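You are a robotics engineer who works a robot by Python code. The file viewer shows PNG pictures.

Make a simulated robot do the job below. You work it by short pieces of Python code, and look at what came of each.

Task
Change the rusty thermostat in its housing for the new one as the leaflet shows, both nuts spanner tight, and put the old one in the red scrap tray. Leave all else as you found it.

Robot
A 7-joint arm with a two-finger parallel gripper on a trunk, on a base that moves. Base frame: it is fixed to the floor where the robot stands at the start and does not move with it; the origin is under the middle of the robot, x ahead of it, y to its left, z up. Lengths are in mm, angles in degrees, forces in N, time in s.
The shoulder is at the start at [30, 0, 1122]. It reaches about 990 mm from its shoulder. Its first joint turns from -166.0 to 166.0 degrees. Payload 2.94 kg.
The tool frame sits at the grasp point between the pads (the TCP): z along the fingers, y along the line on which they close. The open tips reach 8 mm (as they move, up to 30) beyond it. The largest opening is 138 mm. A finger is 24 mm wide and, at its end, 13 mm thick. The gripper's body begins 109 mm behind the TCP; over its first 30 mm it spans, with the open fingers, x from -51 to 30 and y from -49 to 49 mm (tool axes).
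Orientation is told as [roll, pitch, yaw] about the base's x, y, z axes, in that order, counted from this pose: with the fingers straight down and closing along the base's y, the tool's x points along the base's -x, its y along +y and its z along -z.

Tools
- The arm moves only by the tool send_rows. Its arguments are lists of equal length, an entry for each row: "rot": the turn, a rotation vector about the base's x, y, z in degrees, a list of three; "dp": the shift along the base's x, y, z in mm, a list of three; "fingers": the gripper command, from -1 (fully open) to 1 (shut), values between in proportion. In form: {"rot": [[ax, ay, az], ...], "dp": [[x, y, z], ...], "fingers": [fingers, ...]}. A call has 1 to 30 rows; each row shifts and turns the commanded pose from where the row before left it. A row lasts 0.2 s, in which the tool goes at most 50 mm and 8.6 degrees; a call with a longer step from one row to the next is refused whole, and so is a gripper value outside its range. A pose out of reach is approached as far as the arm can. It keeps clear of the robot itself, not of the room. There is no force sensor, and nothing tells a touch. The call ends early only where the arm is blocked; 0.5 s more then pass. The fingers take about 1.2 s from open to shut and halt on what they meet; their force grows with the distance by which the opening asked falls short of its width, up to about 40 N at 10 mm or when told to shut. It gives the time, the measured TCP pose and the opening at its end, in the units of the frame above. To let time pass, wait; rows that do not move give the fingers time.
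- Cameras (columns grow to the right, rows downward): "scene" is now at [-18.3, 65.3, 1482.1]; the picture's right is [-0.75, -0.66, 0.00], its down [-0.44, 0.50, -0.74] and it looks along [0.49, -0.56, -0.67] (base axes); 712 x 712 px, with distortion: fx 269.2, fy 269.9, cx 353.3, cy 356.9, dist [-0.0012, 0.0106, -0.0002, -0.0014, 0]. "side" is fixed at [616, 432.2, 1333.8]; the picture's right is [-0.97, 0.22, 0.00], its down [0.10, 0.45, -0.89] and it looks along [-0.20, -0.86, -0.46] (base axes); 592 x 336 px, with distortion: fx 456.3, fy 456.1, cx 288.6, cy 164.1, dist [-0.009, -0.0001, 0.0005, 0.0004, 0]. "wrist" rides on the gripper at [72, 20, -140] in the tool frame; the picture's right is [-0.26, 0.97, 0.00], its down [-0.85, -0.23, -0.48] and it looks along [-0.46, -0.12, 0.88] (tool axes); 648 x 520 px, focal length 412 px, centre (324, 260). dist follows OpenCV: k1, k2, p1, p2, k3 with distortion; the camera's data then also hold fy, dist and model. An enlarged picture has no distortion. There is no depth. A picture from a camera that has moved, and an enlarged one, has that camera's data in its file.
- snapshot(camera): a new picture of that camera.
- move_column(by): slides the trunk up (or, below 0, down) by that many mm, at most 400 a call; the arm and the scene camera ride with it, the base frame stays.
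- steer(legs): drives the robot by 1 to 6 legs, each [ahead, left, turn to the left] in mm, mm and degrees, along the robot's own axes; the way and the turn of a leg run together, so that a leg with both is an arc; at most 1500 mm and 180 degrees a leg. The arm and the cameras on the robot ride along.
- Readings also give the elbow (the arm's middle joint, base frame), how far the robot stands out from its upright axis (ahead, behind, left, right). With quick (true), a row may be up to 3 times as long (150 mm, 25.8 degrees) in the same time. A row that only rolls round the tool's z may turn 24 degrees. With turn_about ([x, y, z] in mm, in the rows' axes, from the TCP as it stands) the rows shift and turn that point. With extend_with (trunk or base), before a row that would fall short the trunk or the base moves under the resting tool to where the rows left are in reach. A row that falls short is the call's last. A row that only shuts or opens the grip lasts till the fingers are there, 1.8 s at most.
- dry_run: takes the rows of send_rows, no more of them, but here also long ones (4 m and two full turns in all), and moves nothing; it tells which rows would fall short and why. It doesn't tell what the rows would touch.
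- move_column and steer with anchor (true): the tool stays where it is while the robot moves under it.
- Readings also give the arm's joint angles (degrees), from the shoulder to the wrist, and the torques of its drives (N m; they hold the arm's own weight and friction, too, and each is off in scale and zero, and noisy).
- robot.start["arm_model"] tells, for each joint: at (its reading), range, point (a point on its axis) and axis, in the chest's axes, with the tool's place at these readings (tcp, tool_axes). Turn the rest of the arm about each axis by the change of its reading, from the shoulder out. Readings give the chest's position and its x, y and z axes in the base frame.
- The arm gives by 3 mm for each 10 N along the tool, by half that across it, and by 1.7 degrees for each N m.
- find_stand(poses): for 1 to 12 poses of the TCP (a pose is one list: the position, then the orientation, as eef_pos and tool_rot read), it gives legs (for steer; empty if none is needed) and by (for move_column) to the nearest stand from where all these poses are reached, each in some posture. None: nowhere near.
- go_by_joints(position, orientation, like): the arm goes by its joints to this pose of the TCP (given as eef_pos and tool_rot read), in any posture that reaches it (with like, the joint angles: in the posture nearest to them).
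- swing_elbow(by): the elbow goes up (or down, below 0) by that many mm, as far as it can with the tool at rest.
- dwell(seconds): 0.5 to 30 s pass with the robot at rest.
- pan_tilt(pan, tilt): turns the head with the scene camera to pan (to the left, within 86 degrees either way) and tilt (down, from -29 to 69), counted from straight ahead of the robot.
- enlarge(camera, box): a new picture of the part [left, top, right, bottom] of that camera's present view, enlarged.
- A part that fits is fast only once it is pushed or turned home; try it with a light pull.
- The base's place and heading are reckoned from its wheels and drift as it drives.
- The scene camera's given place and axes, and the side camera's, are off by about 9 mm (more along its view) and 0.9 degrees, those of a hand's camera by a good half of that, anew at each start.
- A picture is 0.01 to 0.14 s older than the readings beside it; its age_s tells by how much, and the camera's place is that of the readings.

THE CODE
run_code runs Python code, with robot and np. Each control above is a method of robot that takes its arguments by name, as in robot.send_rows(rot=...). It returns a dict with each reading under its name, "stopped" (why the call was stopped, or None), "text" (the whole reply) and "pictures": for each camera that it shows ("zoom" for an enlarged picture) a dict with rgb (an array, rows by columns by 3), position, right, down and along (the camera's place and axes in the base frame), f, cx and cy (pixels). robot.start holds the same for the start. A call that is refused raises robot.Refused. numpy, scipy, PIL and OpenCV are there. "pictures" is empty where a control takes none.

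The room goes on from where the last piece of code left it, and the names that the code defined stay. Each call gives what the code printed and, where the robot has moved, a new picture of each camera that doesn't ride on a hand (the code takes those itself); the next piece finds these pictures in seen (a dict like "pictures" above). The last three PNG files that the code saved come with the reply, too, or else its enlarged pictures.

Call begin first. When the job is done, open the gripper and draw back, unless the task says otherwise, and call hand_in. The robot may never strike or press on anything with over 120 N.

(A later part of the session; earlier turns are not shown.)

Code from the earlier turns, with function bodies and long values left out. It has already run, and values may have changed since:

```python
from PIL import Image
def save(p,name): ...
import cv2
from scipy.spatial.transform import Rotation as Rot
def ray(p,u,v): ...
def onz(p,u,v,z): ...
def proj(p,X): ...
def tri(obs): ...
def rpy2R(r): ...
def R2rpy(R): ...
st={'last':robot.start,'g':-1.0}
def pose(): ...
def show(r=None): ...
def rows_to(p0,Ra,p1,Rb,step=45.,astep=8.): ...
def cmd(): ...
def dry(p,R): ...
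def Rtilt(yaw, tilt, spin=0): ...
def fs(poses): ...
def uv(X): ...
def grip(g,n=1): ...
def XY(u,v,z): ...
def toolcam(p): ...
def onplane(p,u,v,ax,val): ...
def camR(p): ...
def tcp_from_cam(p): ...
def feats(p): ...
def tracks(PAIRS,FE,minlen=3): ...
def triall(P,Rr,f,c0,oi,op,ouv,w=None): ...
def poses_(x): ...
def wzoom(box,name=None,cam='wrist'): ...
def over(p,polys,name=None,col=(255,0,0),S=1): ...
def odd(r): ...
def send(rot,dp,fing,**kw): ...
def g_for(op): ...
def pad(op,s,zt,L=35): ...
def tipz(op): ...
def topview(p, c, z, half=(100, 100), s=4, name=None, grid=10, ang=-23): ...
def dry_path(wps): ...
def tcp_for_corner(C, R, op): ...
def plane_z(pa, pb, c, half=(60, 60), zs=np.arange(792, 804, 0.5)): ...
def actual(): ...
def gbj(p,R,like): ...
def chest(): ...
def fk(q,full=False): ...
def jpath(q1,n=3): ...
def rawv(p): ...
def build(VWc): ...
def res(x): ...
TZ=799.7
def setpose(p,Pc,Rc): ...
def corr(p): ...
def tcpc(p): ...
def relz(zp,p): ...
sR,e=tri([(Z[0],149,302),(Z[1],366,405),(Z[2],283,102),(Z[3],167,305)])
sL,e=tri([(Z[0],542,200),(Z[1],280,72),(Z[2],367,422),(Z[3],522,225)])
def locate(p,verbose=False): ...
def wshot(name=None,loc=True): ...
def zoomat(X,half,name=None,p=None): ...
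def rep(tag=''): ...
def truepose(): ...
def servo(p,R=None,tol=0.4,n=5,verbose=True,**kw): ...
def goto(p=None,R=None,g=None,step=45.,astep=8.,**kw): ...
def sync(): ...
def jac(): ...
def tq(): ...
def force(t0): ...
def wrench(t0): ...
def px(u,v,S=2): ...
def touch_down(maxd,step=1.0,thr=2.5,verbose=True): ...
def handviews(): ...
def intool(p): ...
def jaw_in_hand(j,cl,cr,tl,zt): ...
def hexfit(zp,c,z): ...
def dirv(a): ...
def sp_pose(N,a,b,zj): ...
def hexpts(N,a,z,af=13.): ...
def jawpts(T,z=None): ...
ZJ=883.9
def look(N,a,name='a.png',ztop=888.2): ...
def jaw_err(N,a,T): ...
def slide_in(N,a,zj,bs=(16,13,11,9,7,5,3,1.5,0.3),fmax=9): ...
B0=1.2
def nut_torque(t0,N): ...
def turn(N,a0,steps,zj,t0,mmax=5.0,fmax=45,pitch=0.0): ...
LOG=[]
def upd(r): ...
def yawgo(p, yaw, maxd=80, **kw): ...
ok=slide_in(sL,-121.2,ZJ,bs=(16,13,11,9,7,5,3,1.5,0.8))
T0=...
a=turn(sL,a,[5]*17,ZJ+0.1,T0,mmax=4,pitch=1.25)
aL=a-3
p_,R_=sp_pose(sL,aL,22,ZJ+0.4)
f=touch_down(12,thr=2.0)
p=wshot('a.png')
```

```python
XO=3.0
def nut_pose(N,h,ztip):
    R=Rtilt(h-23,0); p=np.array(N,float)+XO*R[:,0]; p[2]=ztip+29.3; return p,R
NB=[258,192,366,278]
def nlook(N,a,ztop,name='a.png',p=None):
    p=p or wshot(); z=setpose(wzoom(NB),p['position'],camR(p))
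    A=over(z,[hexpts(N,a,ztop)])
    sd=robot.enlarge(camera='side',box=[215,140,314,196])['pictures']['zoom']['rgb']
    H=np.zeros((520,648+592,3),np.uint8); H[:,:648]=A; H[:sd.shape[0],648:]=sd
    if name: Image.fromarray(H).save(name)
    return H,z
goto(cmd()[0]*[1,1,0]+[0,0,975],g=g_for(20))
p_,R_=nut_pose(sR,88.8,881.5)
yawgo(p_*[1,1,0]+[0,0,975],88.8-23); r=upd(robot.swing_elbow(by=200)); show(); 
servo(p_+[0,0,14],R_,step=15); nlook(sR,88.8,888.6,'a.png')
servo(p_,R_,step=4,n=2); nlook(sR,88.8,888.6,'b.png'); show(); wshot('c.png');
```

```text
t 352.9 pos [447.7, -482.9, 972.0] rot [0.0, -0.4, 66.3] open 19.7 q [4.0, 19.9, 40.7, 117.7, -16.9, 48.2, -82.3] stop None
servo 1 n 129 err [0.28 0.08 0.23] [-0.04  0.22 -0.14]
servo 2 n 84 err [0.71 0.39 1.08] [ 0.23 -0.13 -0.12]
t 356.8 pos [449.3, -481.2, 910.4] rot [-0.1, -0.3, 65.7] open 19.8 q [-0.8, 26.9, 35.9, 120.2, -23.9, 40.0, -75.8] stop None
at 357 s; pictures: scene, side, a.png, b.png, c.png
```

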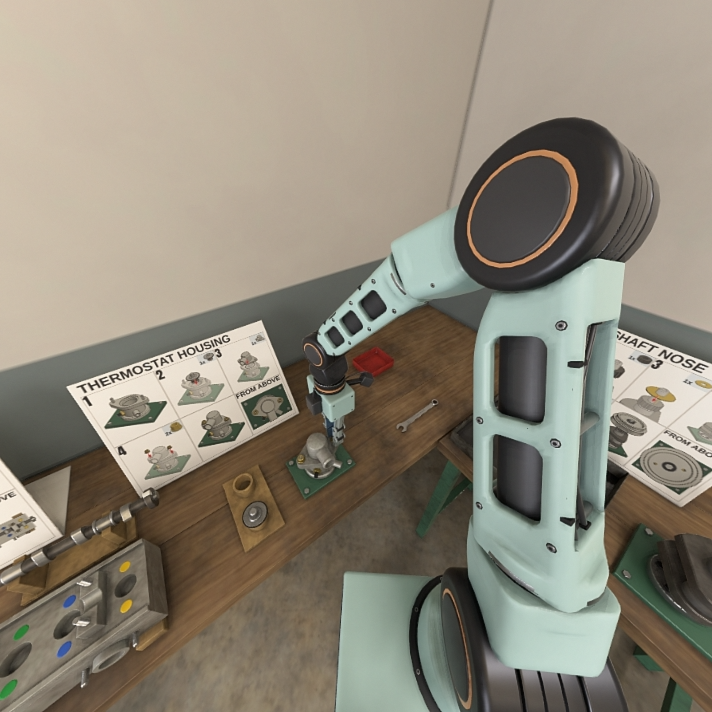

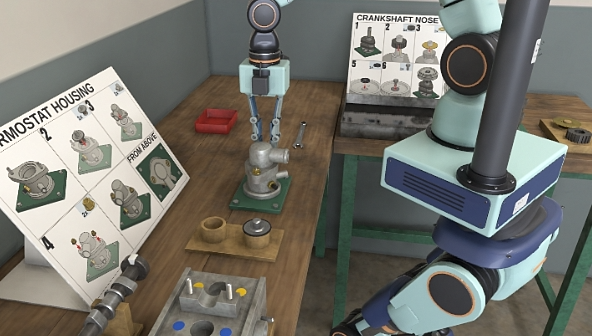

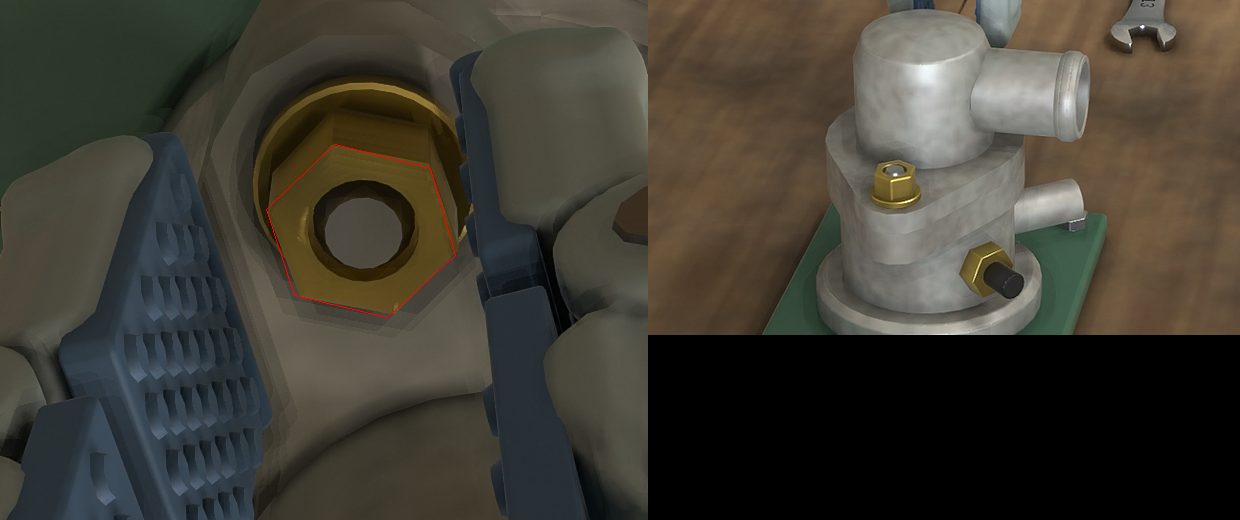

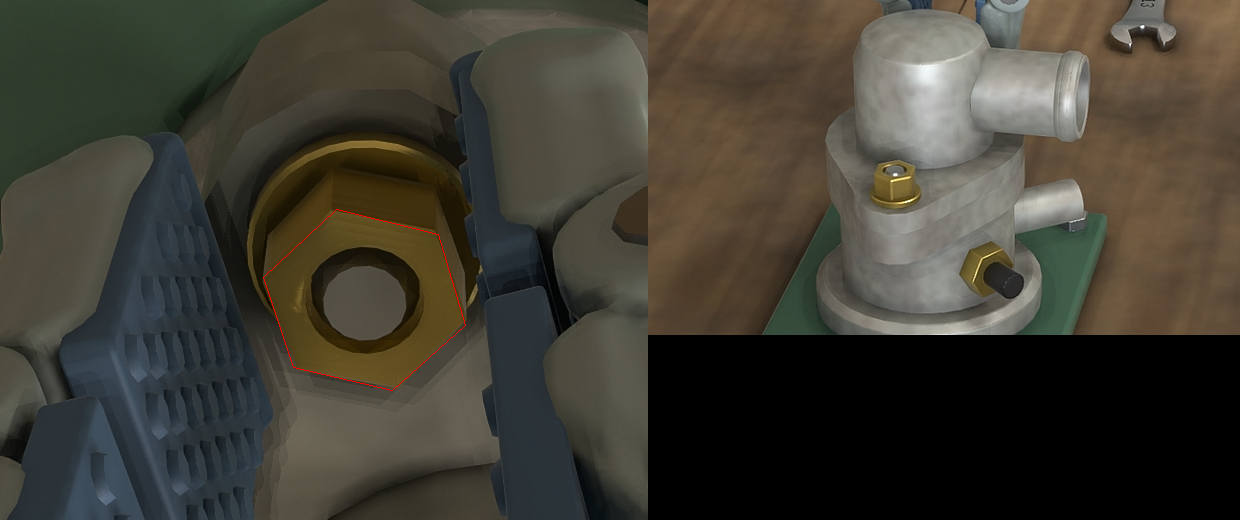

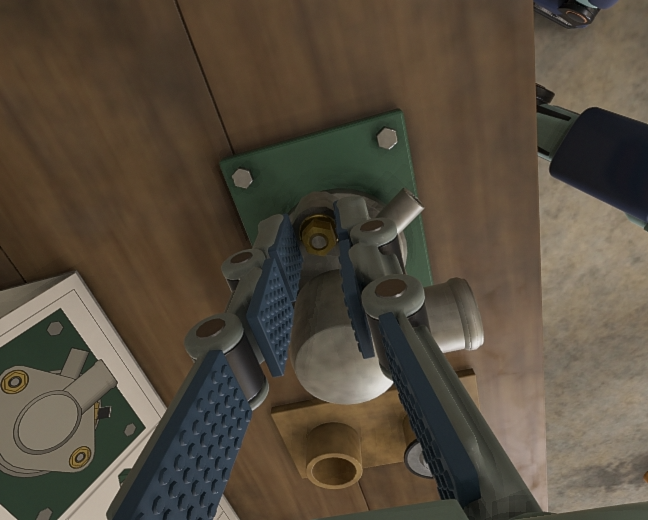

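```python
from scipy.optimize import minimize
def brass(rgb):
    h=cv2.cvtColor(cv2.GaussianBlur(rgb,(3,3),0),cv2.COLOR_RGB2HSV).astype(float)
    return ((h[...,0]>=16)&(h[...,0]<=32)&(h[...,1]>125)).astype(np.uint8)
def blue(rgb):
    a_=rgb.astype(float); return cv2.dilate((a_[...,2]>a_[...,0]*1.2+3).astype(np.uint8),np.ones((7,7),np.uint8))
def nut_sil(z,c,ztop,a,H=8.9,rf=8.5):
    ang=np.radians(np.arange(0,360,12)); circ=lambda zz:np.c_[c[0]+rf*np.cos(ang),c[1]+rf*np.sin(ang),np.full(len(ang),zz)]
    P_=np.vstack([hexpts(c,a,ztop)[:6],hexpts(c,a,ztop-H)[:6]]); 
    m=np.zeros(z['rgb'].shape[:2],np.uint8)
    for Q in (P_,np.vstack([circ(ztop-H),circ(ztop-H-1.5)])):
        q=proj(z,Q); cv2.fillConvexPoly(m,cv2.convexHull((q*16).astype(np.int32)),255,cv2.LINE_AA,4)
    return m/255.
def nut_fit(z,N,z0,a0,free_xy=False):
    b=brass(z['rgb']); n,lab,stt,cen=cv2.connectedComponentsWithStats(b)
    c0=proj(z,np.r_[N[:2],z0-3]); k=1+np.argmax([stt[i,4]/(1+(np.linalg.norm(cen[i]-c0)/80)**2) for i in range(1,n)])
    b=cv2.morphologyEx((lab==k).astype(np.uint8),cv2.MORPH_CLOSE,np.ones((9,9),np.uint8))
    cs,_=cv2.findContours(b,cv2.RETR_EXTERNAL,cv2.CHAIN_APPROX_NONE); b=np.zeros_like(b); cv2.drawContours(b,cs,-1,1,-1)
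    ok=1-blue(z['rgb']); bf_=b.astype(float)
    def cost(y):
        c=np.array(N,float)+([y[2],y[3],0] if free_xy else 0)
        return (np.abs(nut_sil(z,c,y[0] if not free_xy else z0,y[1])-bf_)*ok).sum()/1000
    best=min(((cost([z0+dz,a0+da,0,0]),dz,da) for dz in ((-1,0,1,2) if not free_xy else (0,)) for da in range(-30,30,10)))
    y0=np.array([z0+best[1],a0+best[2],0,0.]); n_=4 if free_xy else 2
    s=minimize(lambda y:cost(np.r_[y,0,0][:4]),y0[:n_],method='Nelder-Mead',options=dict(initial_simplex=np.vstack([y0[:n_],y0[:n_]+np.diag([0.7,5,0.7,0.7][:n_])]),xatol=0.03,fatol=0.003))
    return s.x,s.fun
def arc(N,h0,h1,z0,z1,g):
    n=max(1,int(np.ceil(abs(h1-h0)/8.2))); rot=[];dp=[]; p0,Ra=cmd()
    for k in range(1,n+1):
        p_,R_=nut_pose(N,h0+(h1-h0)*k/n,z0+(z1-z0)*k/n)
        rot.append(Rot.from_matrix(R_@Ra.T).as_rotvec(degrees=True)); dp.append(p_-p0); p0,Ra=p_,R_
    st['g']=g; r=send(rot,dp,[g]*n)
    if st['short']: sync(); raise RuntimeError('arc short')
    st['cmd']=(p0,Ra)
def recentre(gain=0.7,dead=0.35):
    p=wshot(); e=p['T'][0]-cmd()[0]
    if p['n']>0:
        tgt=cmd(); e2=np.where(np.abs(e)>dead,e,0)*gain
        if np.abs(e2).max()>0: st['cmd']=(tgt[0]+e2,tgt[1]); goto(*tgt)
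    return e,p
GO=g_for(20); GC=g_for(6)
H,z=nlook(sR,88.8,888.6,None); print(nut_fit(z,sR,888.6,88.8))
zt=881.5
r=grip(GC); print(r['opening']); t0=tq()
arc(sR,88.8,120,zt,zt+0.1,GC); print(tq()-t0); A1=nlook(sR,120,888.7,None)[0]
r=grip(GO); H,z=nlook(sR,120,888.7,None); print(nut_fit(z,sR,888.7,120))
arc(sR,120,60,zt+0.1,zt+0.1,GO); print(recentre()[0]); H2,z=nlook(sR,120,888.7,None); print(nut_fit(z,sR,888.7,120))
Image.fromarray(np.hstack([A1[:,:648],H[:,:648],H2[:,:648]])).save('a.png'); wshot('b.png');
```

```text
(array([887.99,  91.5 ]), np.float64(2.3990549019607843))
13.3
[ 1.22  0.79  0.74 -0.47 -0.23 -0.18 -0.04]
(array([888.01, 120.08]), np.float64(2.2964862745098036))
[-0.31  0.1  -0.14]
(array([888.39, 121.59]), np.float64(2.7979882352941177))
at 361 s; pictures: scene, side, a.png, b.png
```

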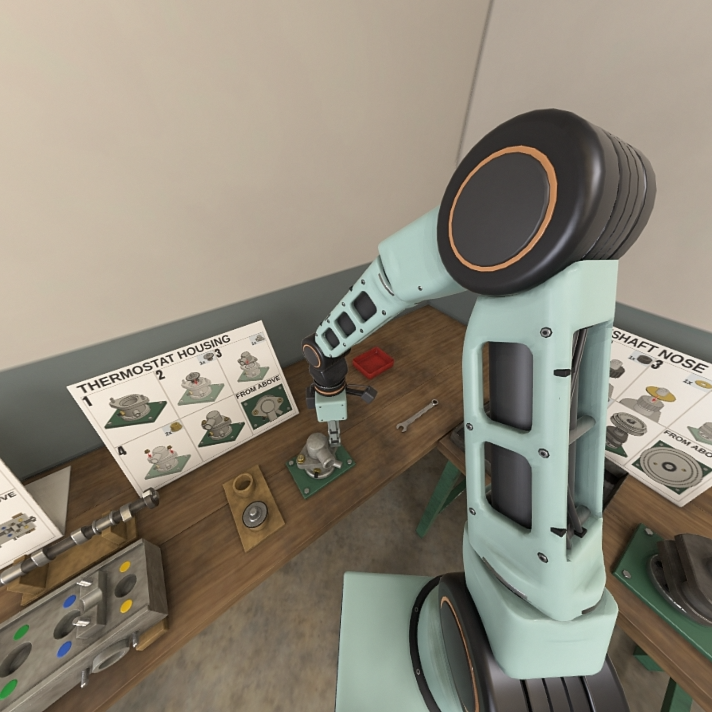

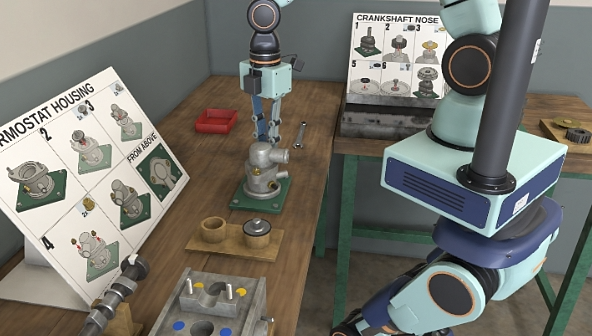

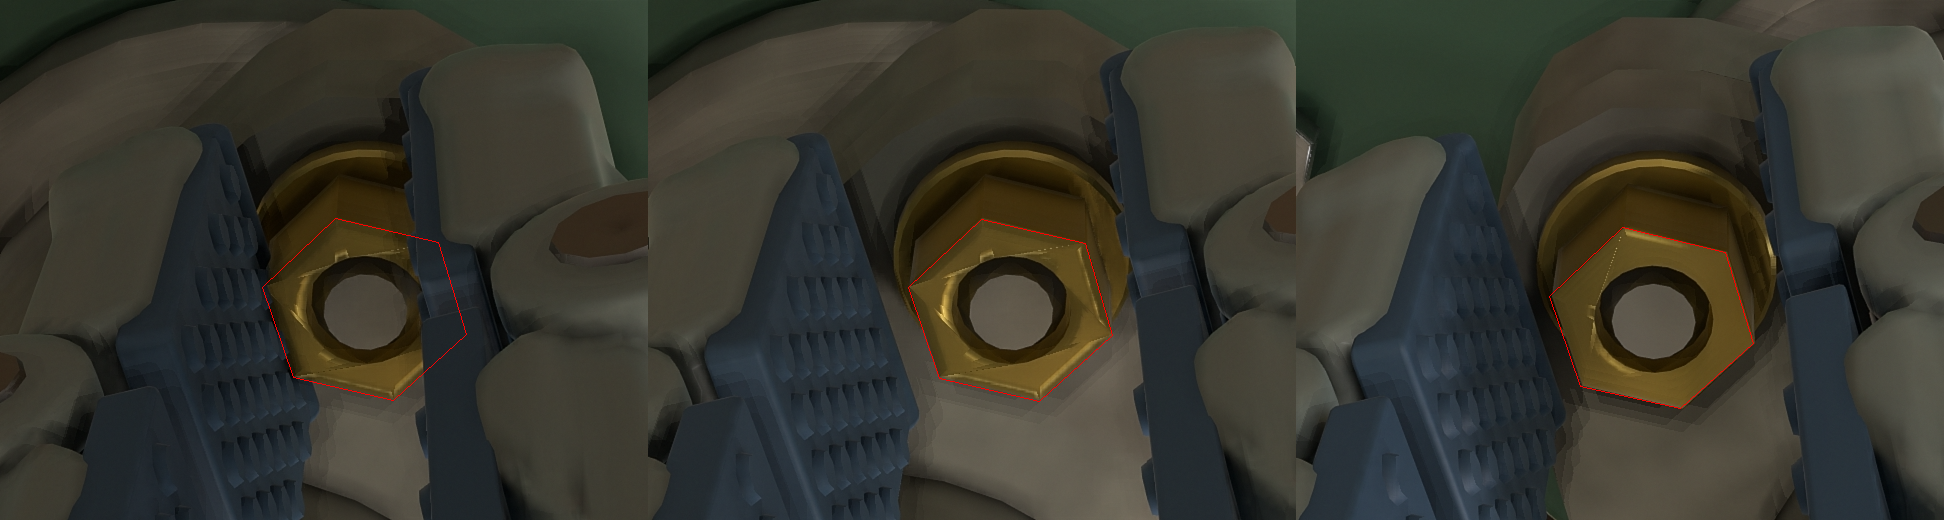

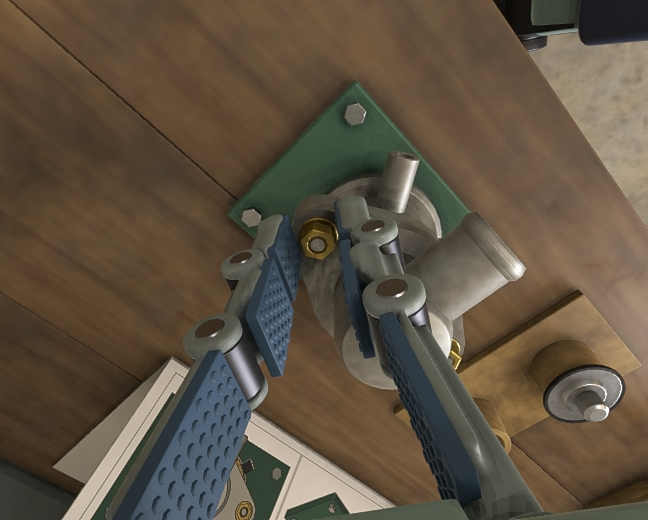

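```python
NS=dict(R=dict(N=sR,h=90,turn=121.2,z=888.7),L=dict(N=sL,h=-90,turn=90,z=888.6))
def stroke(k,sg=1,pitch=1.25,pull=False,gc=None):
    s=NS[k]; N=s['N']; h0=s['h']-30*sg; h1=s['h']+30*sg; zt=s['z']-7.0; dz=sg*pitch/6; gc=GC if gc is None else gc
    r=grip(gc); o1=r['opening']; t0=tq()
    arc(N,h0,h1,zt,zt+dz,gc); dt=tq()-t0; o2=st['last']['opening']; out=''
    if pull:
        z0=truepose()[0][2]; t1=tq(); goto(cmd()[0]+[0,0,3]); z1=truepose()[0][2]; f=force(t1)
        out='pull dz %.2f F %.1f'%(z1-z0,f[2]); s['pull']=(z1-z0,f[2])
        if z1-z0>1.8 and f[2]<4: print(k,'free?',out); s['turn']+=60*sg; return True
        goto(cmd()[0]-[0,0,3])
    grip(GO); arc(N,h1,h0,zt+dz,zt+dz,GO); e,p=recentre()
    H,z=nlook(N,h0,s['z']+dz,None); y,c=nut_fit(z,N,s['z']+dz-0.5,h0); s['turn']+=60*sg
    s['z']=s['z']+dz+0.6*np.clip(y[0]+0.4-s['z']-dz,-1.5,1.5); s['H']=H
    print(k,'turn %.0f'%s['turn'],'z %.2f ang %.1f c %.1f'%(y[0]+0.4,(y[1]-h0+30)%60-30,c),'op',o1,o2,'t7 %.2f'%dt[6],'e',e,out)
    return False
for i in range(12): stroke('R')
Image.fromarray(NS['R']['H']).save('a.png'); show()
```

```text
R turn 181 z 889.04 ang 0.6 c 2.7 op 13.2 13.2 t7 0.02 e [-0.23  0.5  -0.23] 
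R turn 241 z 889.23 ang -0.6 c 2.5 op 13.1 13.1 t7 -0.03 e [ 0.39 -0.76 -1.23] 
R turn 301 z 889.43 ang -0.4 c 2.5 op 13.3 13.3 t7 0.00 e [-0.74  0.53 -0.26] 
R turn 361 z 889.43 ang 0.1 c 2.5 op 13.5 13.5 t7 -0.11 e [ 1.18  0.01 -0.26] 
R turn 421 z 890.06 ang 0.3 c 2.5 op 13.3 13.3 t7 0.04 e [-0.9  -0.25 -0.17] 
R turn 481 z 890.14 ang -0.5 c 2.4 op 13.0 13.0 t7 -0.02 e [-0.55 -0.25 -0.57] 
R turn 541 z 890.25 ang -0.6 c 2.5 op 13.3 13.3 t7 -0.07 e [-0.4   0.38 -0.22] 
R turn 601 z 890.16 ang 1.5 c 2.4 op 13.0 13.0 t7 -0.15 e [ 0.48 -0.76 -0.76] 
R turn 661 z 890.73 ang 0.3 c 2.1 op 13.1 13.1 t7 -0.01 e [ 0.12 -0.11 -0.6 ] 
R turn 721 z 890.78 ang 0.2 c 2.4 op 13.4 13.4 t7 -0.05 e [0.3  0.42 0.06] 
R turn 781 z 891.30 ang -0.2 c 2.2 op 13.3 13.3 t7 -0.07 e [ 0.38 -0.49  0.21] 
R turn 841 z 891.27 ang -0.9 c 2.6 op 13.2 13.2 t7 -0.06 e [-0.68 -0.07 -0.53] 
t 434.9 pos [447.1, -479.5, 912.4] rot [-0.2, 0.1, 37.0] open 20.5 q [-7.8, 24.3, 27.8, 120.9, -18.3, 38.6, -51.6] stop None
at 435 s; pictures: scene, side, a.png
```

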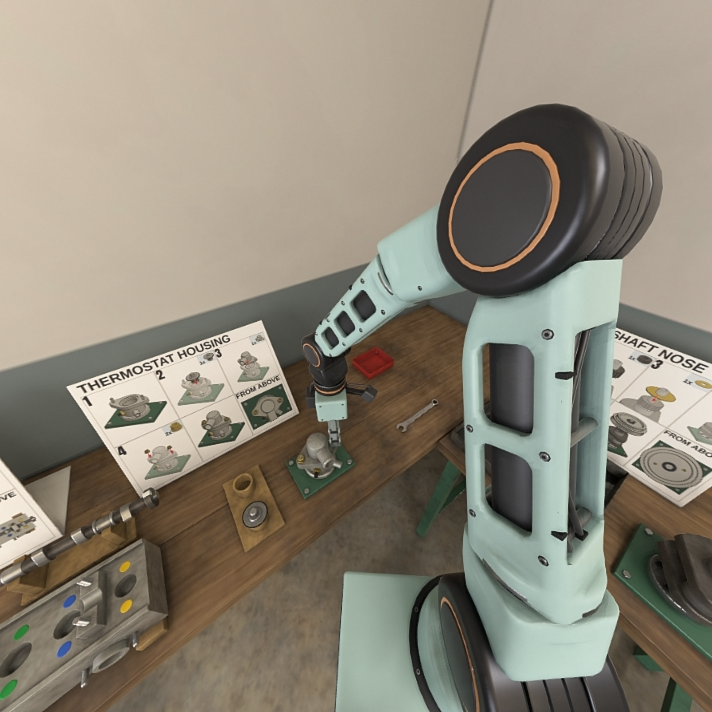

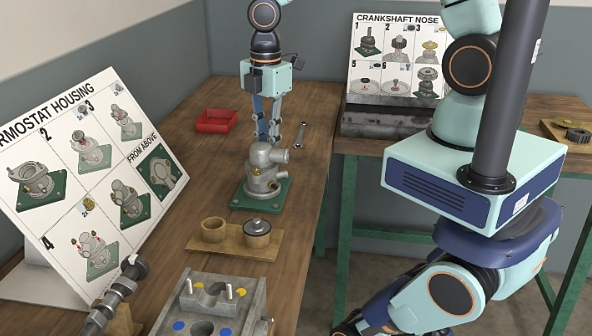

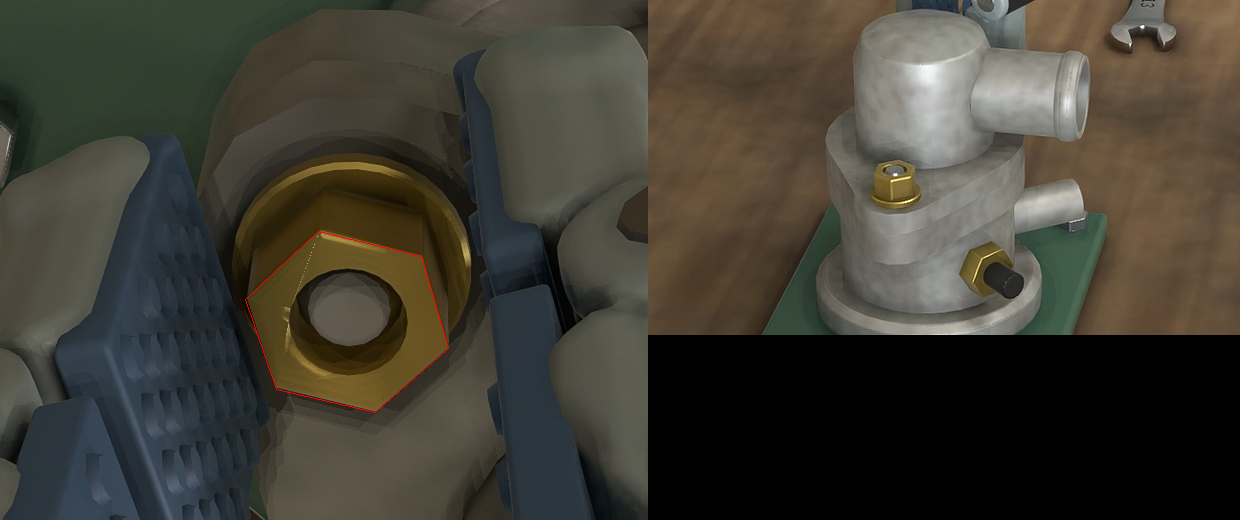

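```python
free=False
for i in range(18):
    free=stroke('R',pull=True)
    if free: break
nlook(sR,120,NS['R']['z'],'a.png'); show()
```

```text
R turn 901 z 891.52 ang 1.3 c 2.5 op 13.1 13.1 t7 0.00 e [ 0.52  0.15 -0.47] pull dz 0.13 F 9.3
R turn 961 z 891.83 ang -0.3 c 2.1 op 13.1 13.1 t7 0.07 e [-0.19 -0.33  0.11] pull dz -0.04 F 9.8
R turn 1021 z 892.16 ang -0.2 c 2.1 op 13.1 13.1 t7 -0.07 e [-0.5   0.31  0.06] pull dz -0.00 F 5.4
R turn 1081 z 892.02 ang 0.3 c 2.2 op 13.0 13.0 t7 -0.01 e [-0.11  0.12 -0.47] pull dz -0.07 F 7.9
R turn 1141 z 892.45 ang 0.1 c 2.2 op 12.9 12.9 t7 -0.08 e [ 0.04  0.04 -0.14] pull dz -0.27 F 8.7
R turn 1201 z 892.52 ang -0.2 c 2.5 op 13.4 13.4 t7 -0.05 e [ 0.3   0.3  -0.71] pull dz 0.15 F 10.3
R turn 1261 z 892.79 ang -0.1 c 2.3 op 13.2 13.2 t7 0.12 e [-0.29  0.93  0.26] pull dz 0.04 F 10.4
R turn 1321 z 892.72 ang 1.3 c 1.9 op 13.4 13.4 t7 0.02 e [ 0.43 -0.2  -0.38] pull dz 0.03 F 8.5
R turn 1381 z 893.20 ang -0.3 c 2.4 op 13.3 13.3 t7 -0.02 e [ 0.07 -0.85 -0.54] pull dz -0.13 F 8.3
R turn 1441 z 893.29 ang -0.3 c 2.2 op 12.8 12.8 t7 -0.06 e [-0.77  0.77 -0.44] pull dz -0.09 F 8.4
R free? pull dz 2.93 F 1.2
t 507.6 pos [450.6, -481.1, 919.3] rot [-0.2, 0.3, 96.6] open 13.2 q [3.6, 27.4, 41.7, 120.2, -27.6, 41.8, -103.2] stop None
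at 508 s; pictures: scene, side, a.png
```

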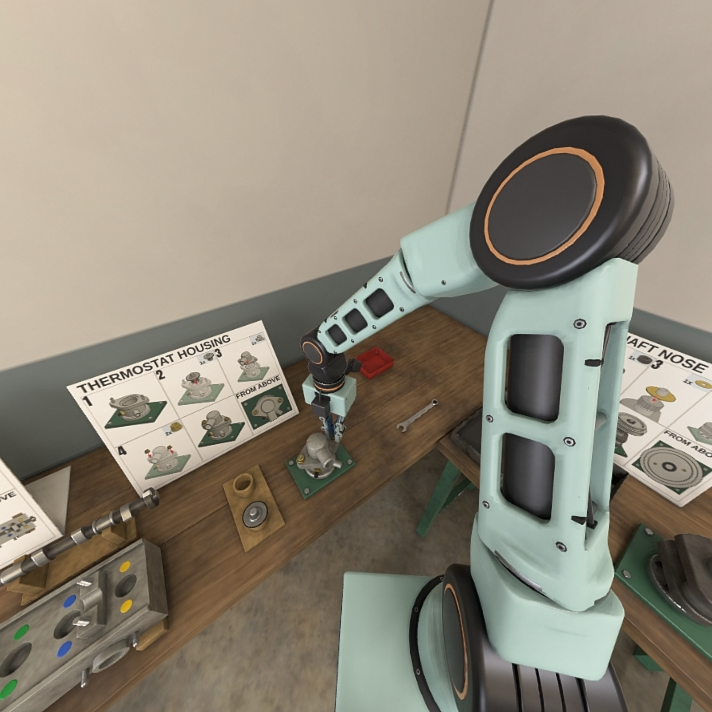

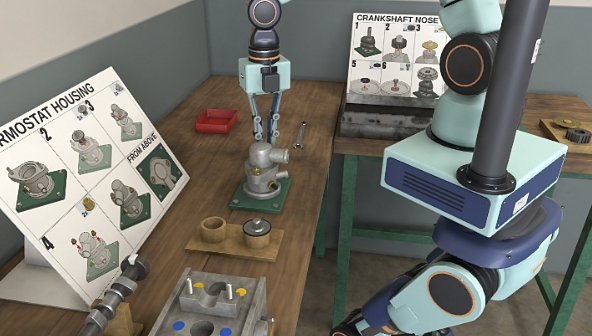

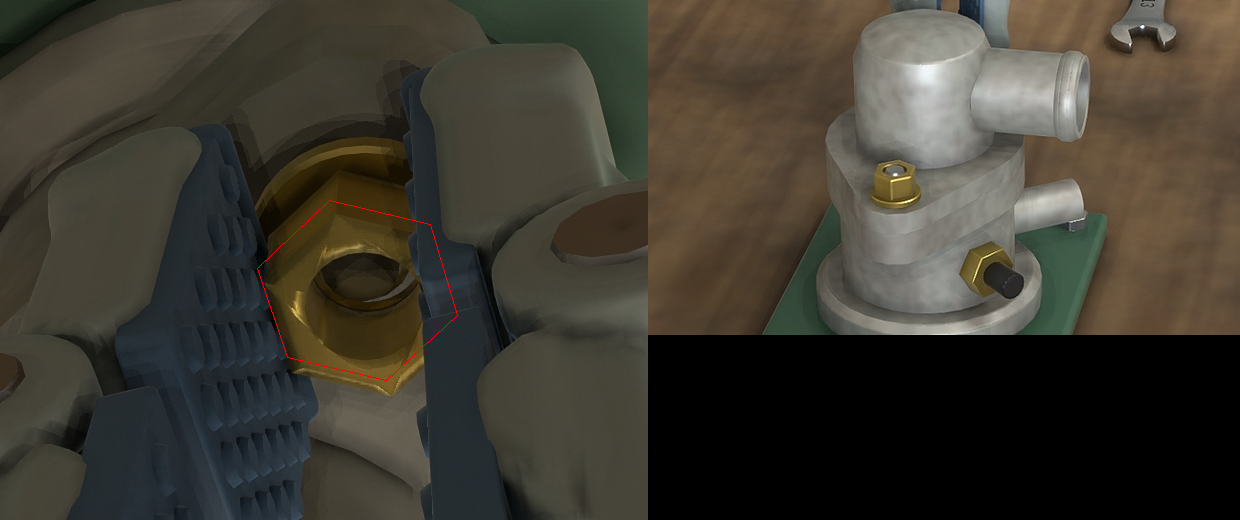

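```python
def put_nut(spot,h):
    goto(cmd()[0]+[0,0,14],step=4); wshot('a.png')
    goto(cmd()[0]*[1,1,0]+[0,0,975],step=25)
    p_,R_=nut_pose(spot,h,TZ+3.5); st['yaw']=None
    yawgo(p_*[1,1,0]+[0,0,975],h-23,maxd=40); goto(p_+[0,0,30],R_,step=30); servo(p_+[0,0,5],R_,step=8,n=2)
    f=touch_down(9,step=0.7,thr=2.0); t=truepose()[0]; print('tips at',t[2]-29.3-TZ)
    goto(cmd()[0]+[0,0,0.6]); grip(g_for(12)); grip(g_for(22)); 
    goto(cmd()[0]+[0,0,12],step=4); H,z=nlook(spot,h,TZ+10.5,'b.png'); y,c=nut_fit(z,spot,TZ+10.1,h,True); print(y,c)
    goto(cmd()[0]*[1,1,0]+[0,0,975],step=30)
    return spot+[y[2],y[3],0],y[1]
NS['R']['rest']=put_nut(XY(545,-350,TZ),90); print(uv(NS['R']['rest'][0]))
```

```text
servo 2 n 25 err [ 0.49 -0.2   0.31] [-0.04 -0.3  -0.07]
836.8 836.7 [-0.08 -0.62  0.48] | 836.1 835.5 [-0.17 -0.68  0.58] | 835.4 835.2 [-0.25 -0.77  0.83] | 834.7 834.5 [-0.07 -0.92  0.15] | 834.0 833.8 [-0.04 -0.87  0.65] | 833.3 832.0 [-0.1  -0.93  0.39] | 832.6 832.0 [-0.53 -0.61  1.47] | 831.9 831.9 [-0.01 -1.07 -2.8 ] | 
tips at 3.6181435780951006
[810.57  96.3   -0.68  -0.17] 9.728819607843135
[ 544.44 -350.43  799.7 ]
at 521 s; pictures: scene, side, a.png, b.png
```

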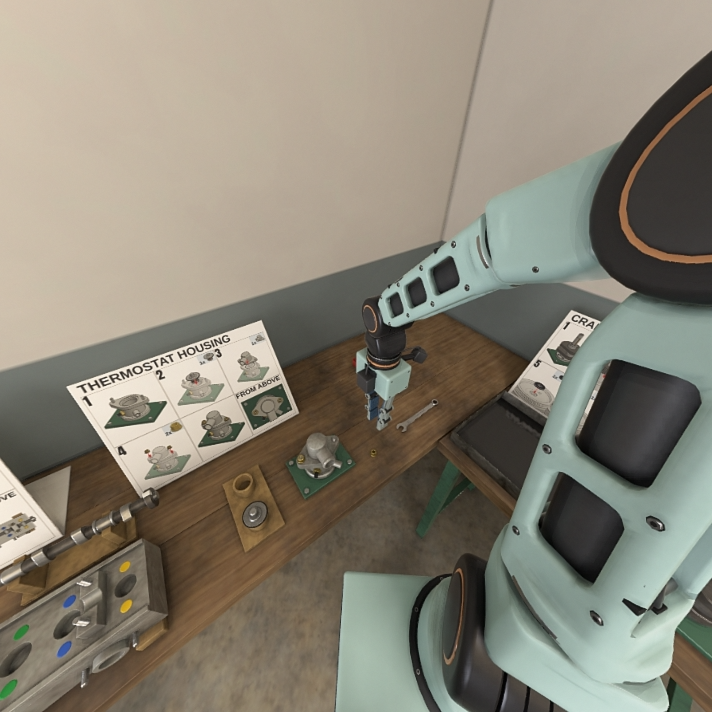

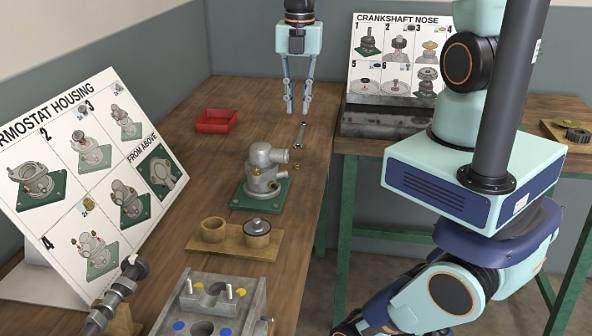

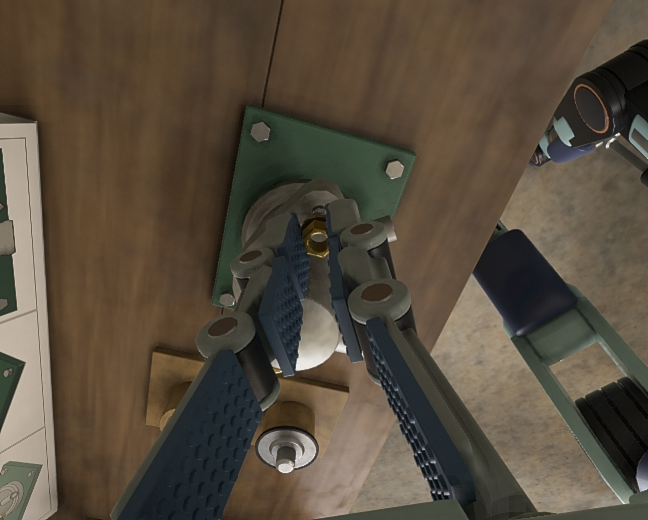

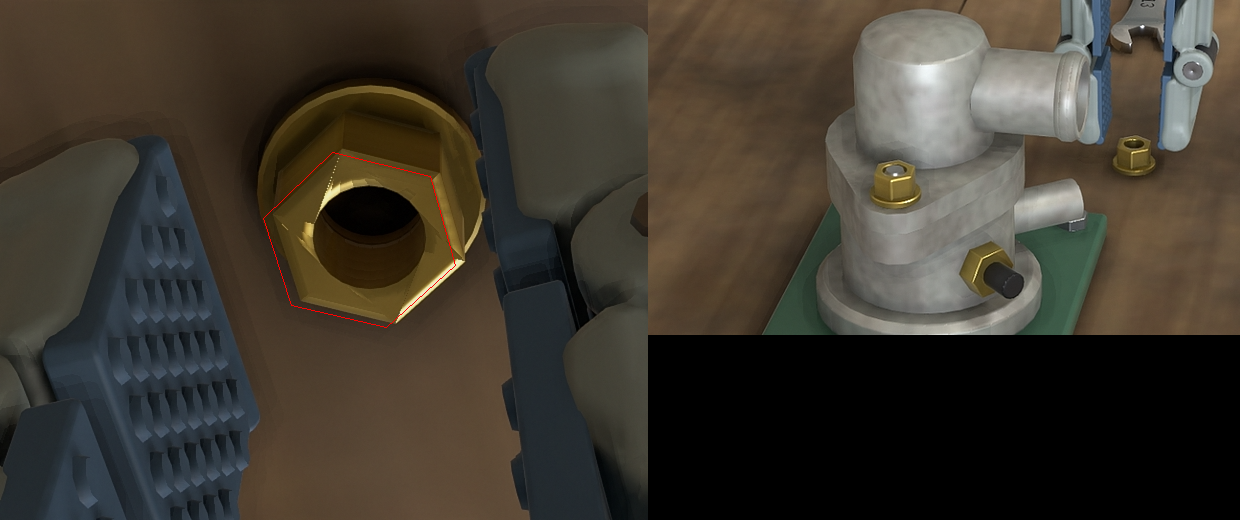

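```python
p_,R_=nut_pose(sL,-90,881.6); st['yaw']=67
yawgo(XY(600,-260,985),-23,maxd=45); yawgo(p_*[1,1,0]+[0,0,975],-113,maxd=45); grip(GO)
servo(p_+[0,0,14],R_,step=15); H,z=nlook(sL,-90,888.6,'a.png'); y,c=nut_fit(z,sL,888.2,-90); print(y,c)
assert abs(y[1]+90)<6
goto(p_,R_,step=4); recentre(); grip(GC); print(st['last']['opening'])
arc(sL,-90,-60,881.6,881.7,GC); grip(GO); arc(sL,-60,-120,881.7,881.7,GO); recentre()
NS['L'].update(turn=121.2,z=888.7)
for i in range(10): stroke('L')
Image.fromarray(NS['L']['H']).save('b.png'); show()
```

```text
servo 5 n 176 err [-0.68 -0.2   0.2 ] [ 0.01  0.06 -0.28]
[888.44 -87.4 ] 1.1868470588235294
13.1
L turn 181 z 888.48 ang 2.8 c 1.7 op 13.1 13.1 t7 0.00 e [ 0.05 -0.54  0.2 ] 
L turn 241 z 888.93 ang 1.1 c 1.9 op 13.1 13.1 t7 -0.01 e [-0.36  0.47 -0.26] 
L turn 301 z 889.07 ang 0.2 c 1.7 op 13.3 13.3 t7 0.09 e [ 0.99  0.72 -0.31] 
L turn 361 z 889.52 ang 1.4 c 2.3 op 13.3 13.3 t7 0.01 e [-0.26 -0.61 -0.41] 
L turn 421 z 889.37 ang 4.5 c 2.3 op 13.0 13.0 t7 -0.03 e [-0.66 -0.26 -0.1 ] 
L turn 481 z 889.95 ang 2.0 c 1.9 op 13.1 13.1 t7 0.02 e [-0.38  0.18 -0.44] 
L turn 541 z 890.04 ang 5.4 c 2.4 op 13.1 13.1 t7 -0.04 e [-0.39  1.14 -0.51] 
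L turn 601 z 890.83 ang 3.7 c 2.7 op 13.2 13.2 t7 -0.12 e [ 1.2 -1.  -0.4] 
L turn 661 z 890.18 ang 2.7 c 1.5 op 13.5 13.5 t7 0.01 e [0.36 0.47 0.67] 
L turn 721 z 890.62 ang 0.9 c 1.9 op 13.1 13.1 t7 -0.11 e [-0.21  0.1  -0.3 ] 
t 601.6 pos [488.7, -394.2, 911.7] rot [0.0, 0.1, -143.0] open 20.4 q [-40.2, 22.8, 5.7, 119.9, -3.6, 37.5, 128.8] stop None
at 602 s; pictures: scene, side, a.png, b.png
```

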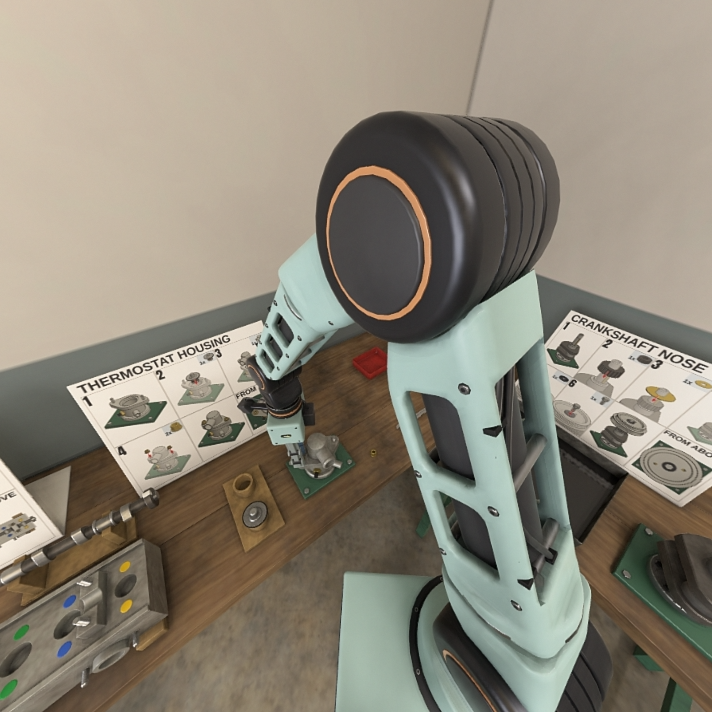

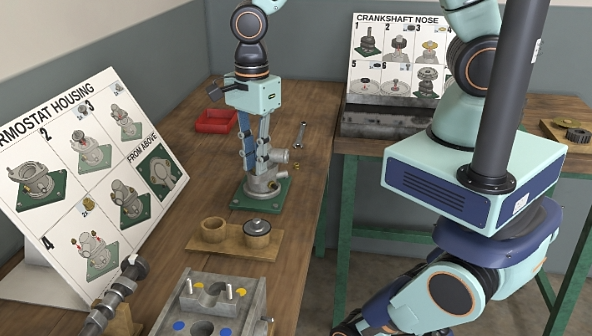

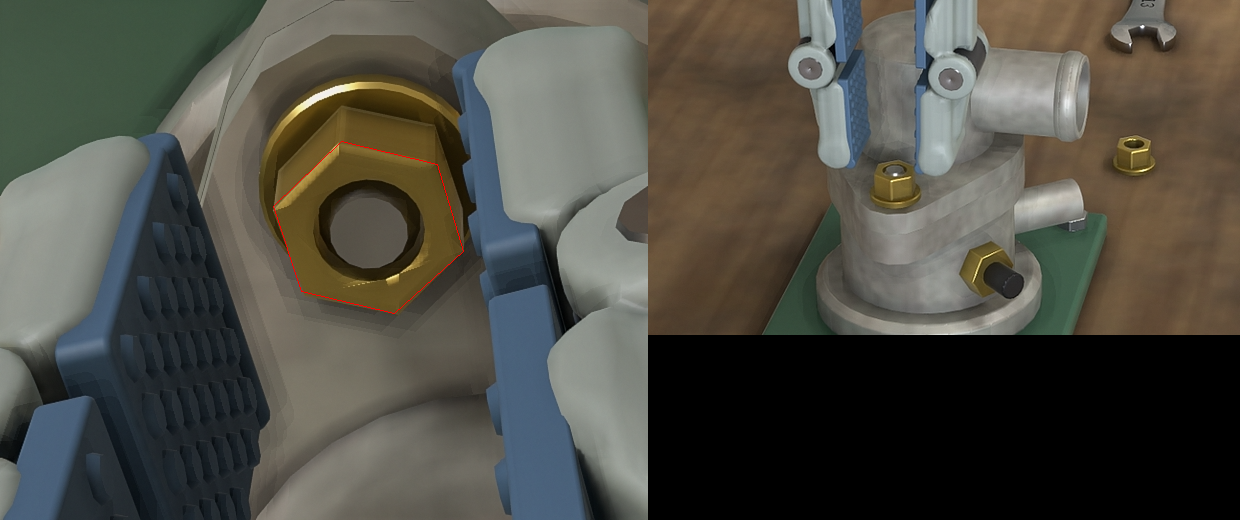

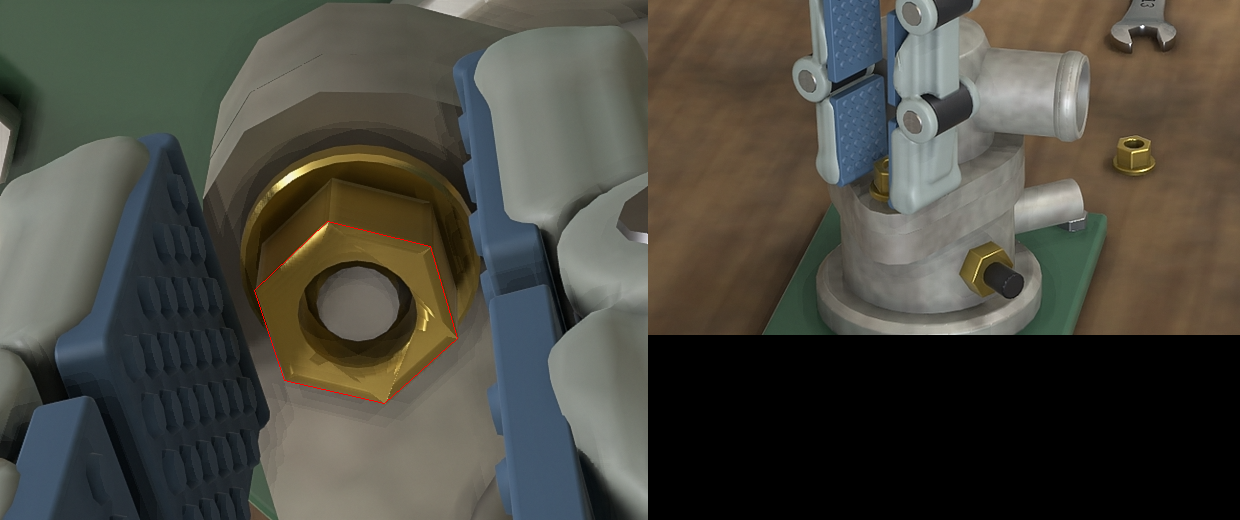

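```python
free=False
for i in range(18):
    free=stroke('L',pull=NS['L']['turn']>1100)
    if free: break
print(NS['L']['turn'])
if free:
    NS['L']['rest']=put_nut(XY(545,-400,TZ),-90); print(uv(NS['L']['rest'][0]))
show()
```

```text
L turn 781 z 890.66 ang 1.4 c 1.9 op 13.2 13.2 t7 0.00 e [-0.8  -0.47 -0.64] 
L turn 841 z 890.99 ang 0.9 c 1.8 op 13.5 13.5 t7 -0.08 e [ 0.18  0.7  -0.25] 
L turn 901 z 890.72 ang -0.1 c 2.1 op 12.9 12.9 t7 0.03 e [-0.13  0.01 -1.23] 
L turn 961 z 891.09 ang 3.9 c 2.3 op 13.1 13.1 t7 0.06 e [ 0.71 -0.2   0.22] 
L turn 1021 z 891.19 ang 2.8 c 1.7 op 13.4 13.4 t7 -0.16 e [-0.23 -0.1  -0.21] 
L turn 1081 z 891.69 ang 1.3 c 2.1 op 13.1 13.1 t7 -0.08 e [ 0.35 -0.28 -0.21] 
L turn 1141 z 891.86 ang 0.5 c 2.1 op 13.5 13.5 t7 -0.05 e [0.14 0.75 0.14] 
L turn 1201 z 891.83 ang 1.5 c 2.0 op 13.2 13.2 t7 0.03 e [-0.56 -0.11 -0.43] pull dz 0.05 F 6.1
L turn 1261 z 892.34 ang 2.9 c 2.2 op 13.0 13.0 t7 0.04 e [ 0.14 -0.04 -0.6 ] pull dz -0.10 F 9.1
L turn 1321 z 892.88 ang 3.6 c 1.9 op 13.2 13.2 t7 -0.01 e [ 0.02 -0.37 -0.28] pull dz -0.00 F 8.5
L turn 1381 z 892.78 ang 1.1 c 1.9 op 13.1 13.1 t7 -0.04 e [ 0.62 -0.52 -0.33] pull dz 0.00 F 9.6
L turn 1441 z 892.84 ang 2.7 c 1.9 op 13.5 13.5 t7 -0.02 e [ 0.25  0.36 -0.81] pull dz 0.08 F 6.9
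L free? pull dz 2.02 F 2.6
1501.2
servo 2 n 57 err [-0.39 -0.49 -0.57] [-0.02 -0.16  0.03]
836.8 835.8 [-0.2  -0.16  0.6 ] | 836.1 835.1 [-0.01 -0.27 -0.29] | 835.4 833.6 [ 0.01 -0.18 -0.11] | 834.7 833.6 [-0.22 -0.02  1.28] | 834.0 832.4 [-0.   -0.42 -0.1 ] | 833.3 832.5 [-0.16  0.08  0.91] | 832.6 831.1 [-0.02 -0.25 -0.78] | 831.9 831.2 [-0.23 -0.37 -0.07] | 831.2 831.8 [ 0.37 -0.45 -3.61] | 
tips at 3.033126703469293
[ 810.74 -107.67    0.3     1.88] 15.431427450980392
[ 544.55 -398.15  799.7 ]
t 694.9 pos [344.9, -580.1, 974.3] rot [-0.1, -0.4, -112.9] open 21.9 q [-3.5, 13.8, 8.9, 120.3, -3.5, 45.9, 65.0] stop None
at 695 s; pictures: scene, side, a.png, b.png
```

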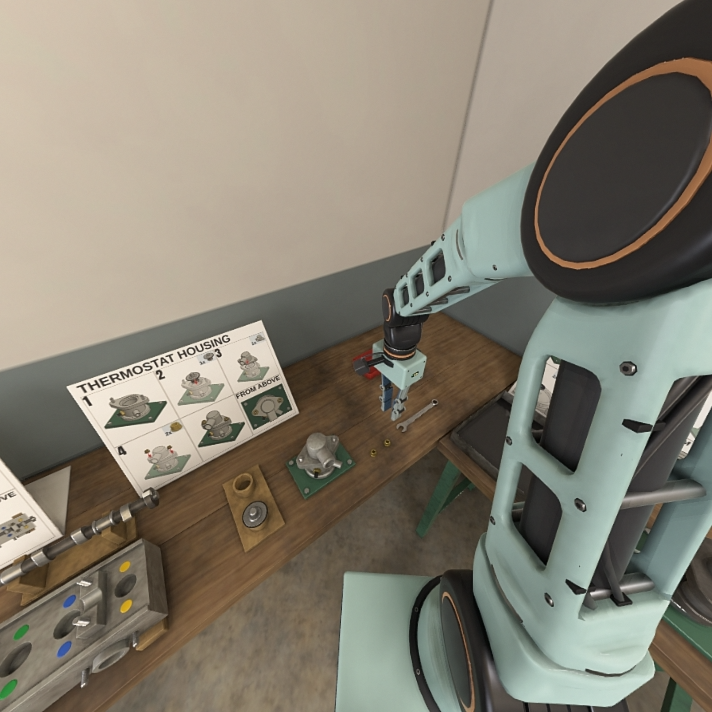

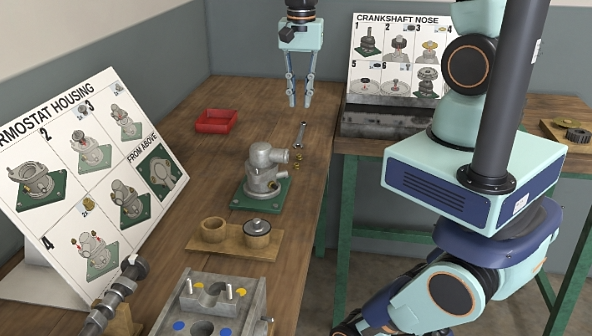

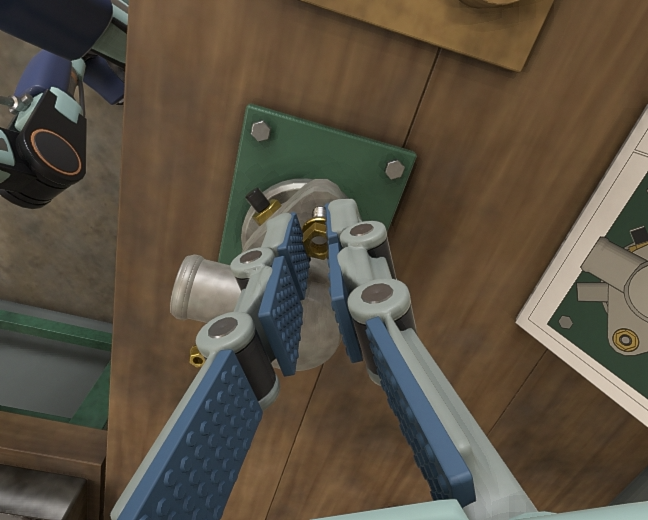

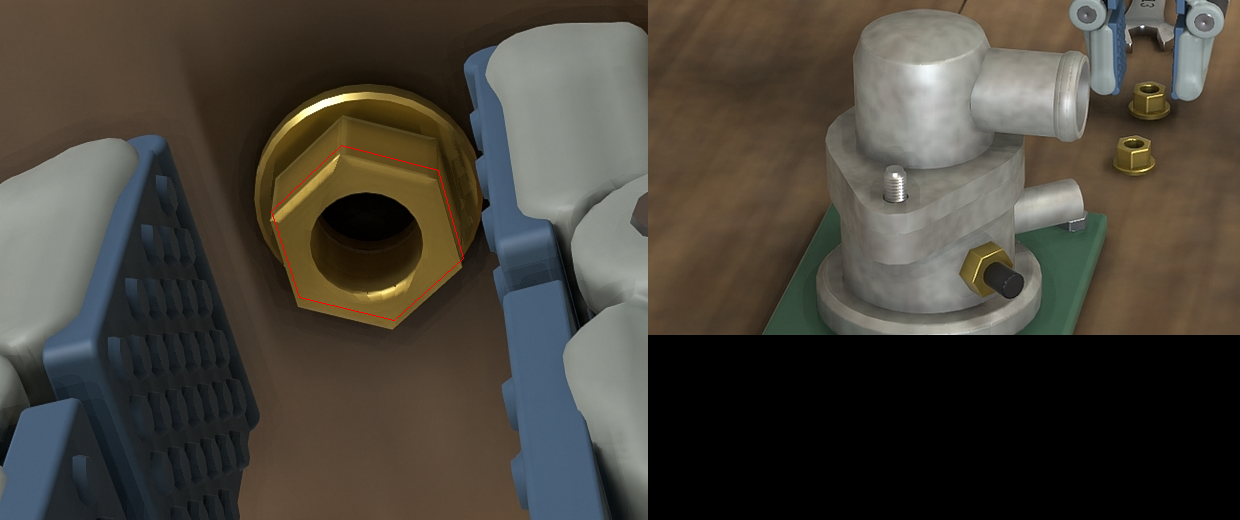

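```python
Hc=(sL+sR)/2; HA=-1.2
Rh=Rtilt(HA-23,0); st['yaw']=-113
yawgo(np.r_[Hc[:2],985],HA-23,maxd=45); grip(g_for(68))
servo(np.r_[Hc[:2],955],Rh,step=15); cv_ref0=wshot('a.png')
servo(np.r_[Hc[:2],921.5],Rh,step=6,n=3); cv_ref1=wshot()
for o in (58,50,40): r=grip(g_for(o)); print(r['opening'])
upd(robot.dwell(seconds=0.5)); cv_ref2=wshot('b.png'); print(uv(cv_ref2['T'][0]),R2rpy(cv_ref2['T'][1]))
CB=[190,60,450,268]; cv_z2=setpose(wzoom(CB),cv_ref2['position'],camR(cv_ref2))
sd=wzoom([205,110,324,210],'c.png','side')
```

```text
servo 1 n 260 err [ 0.14 -0.26 -0.02] [ 0.16 -0.1  -0.21]
servo 3 n 223 err [ 0.3  -0.71  0.6 ] [-0.18  0.35 -0.13]
57.3
50.9
50.9
[ 603.7  -219.11  922.31] [ -0.28   0.21 -23.98]
at 706 s; pictures: scene, side, a.png, b.png, c.png
```

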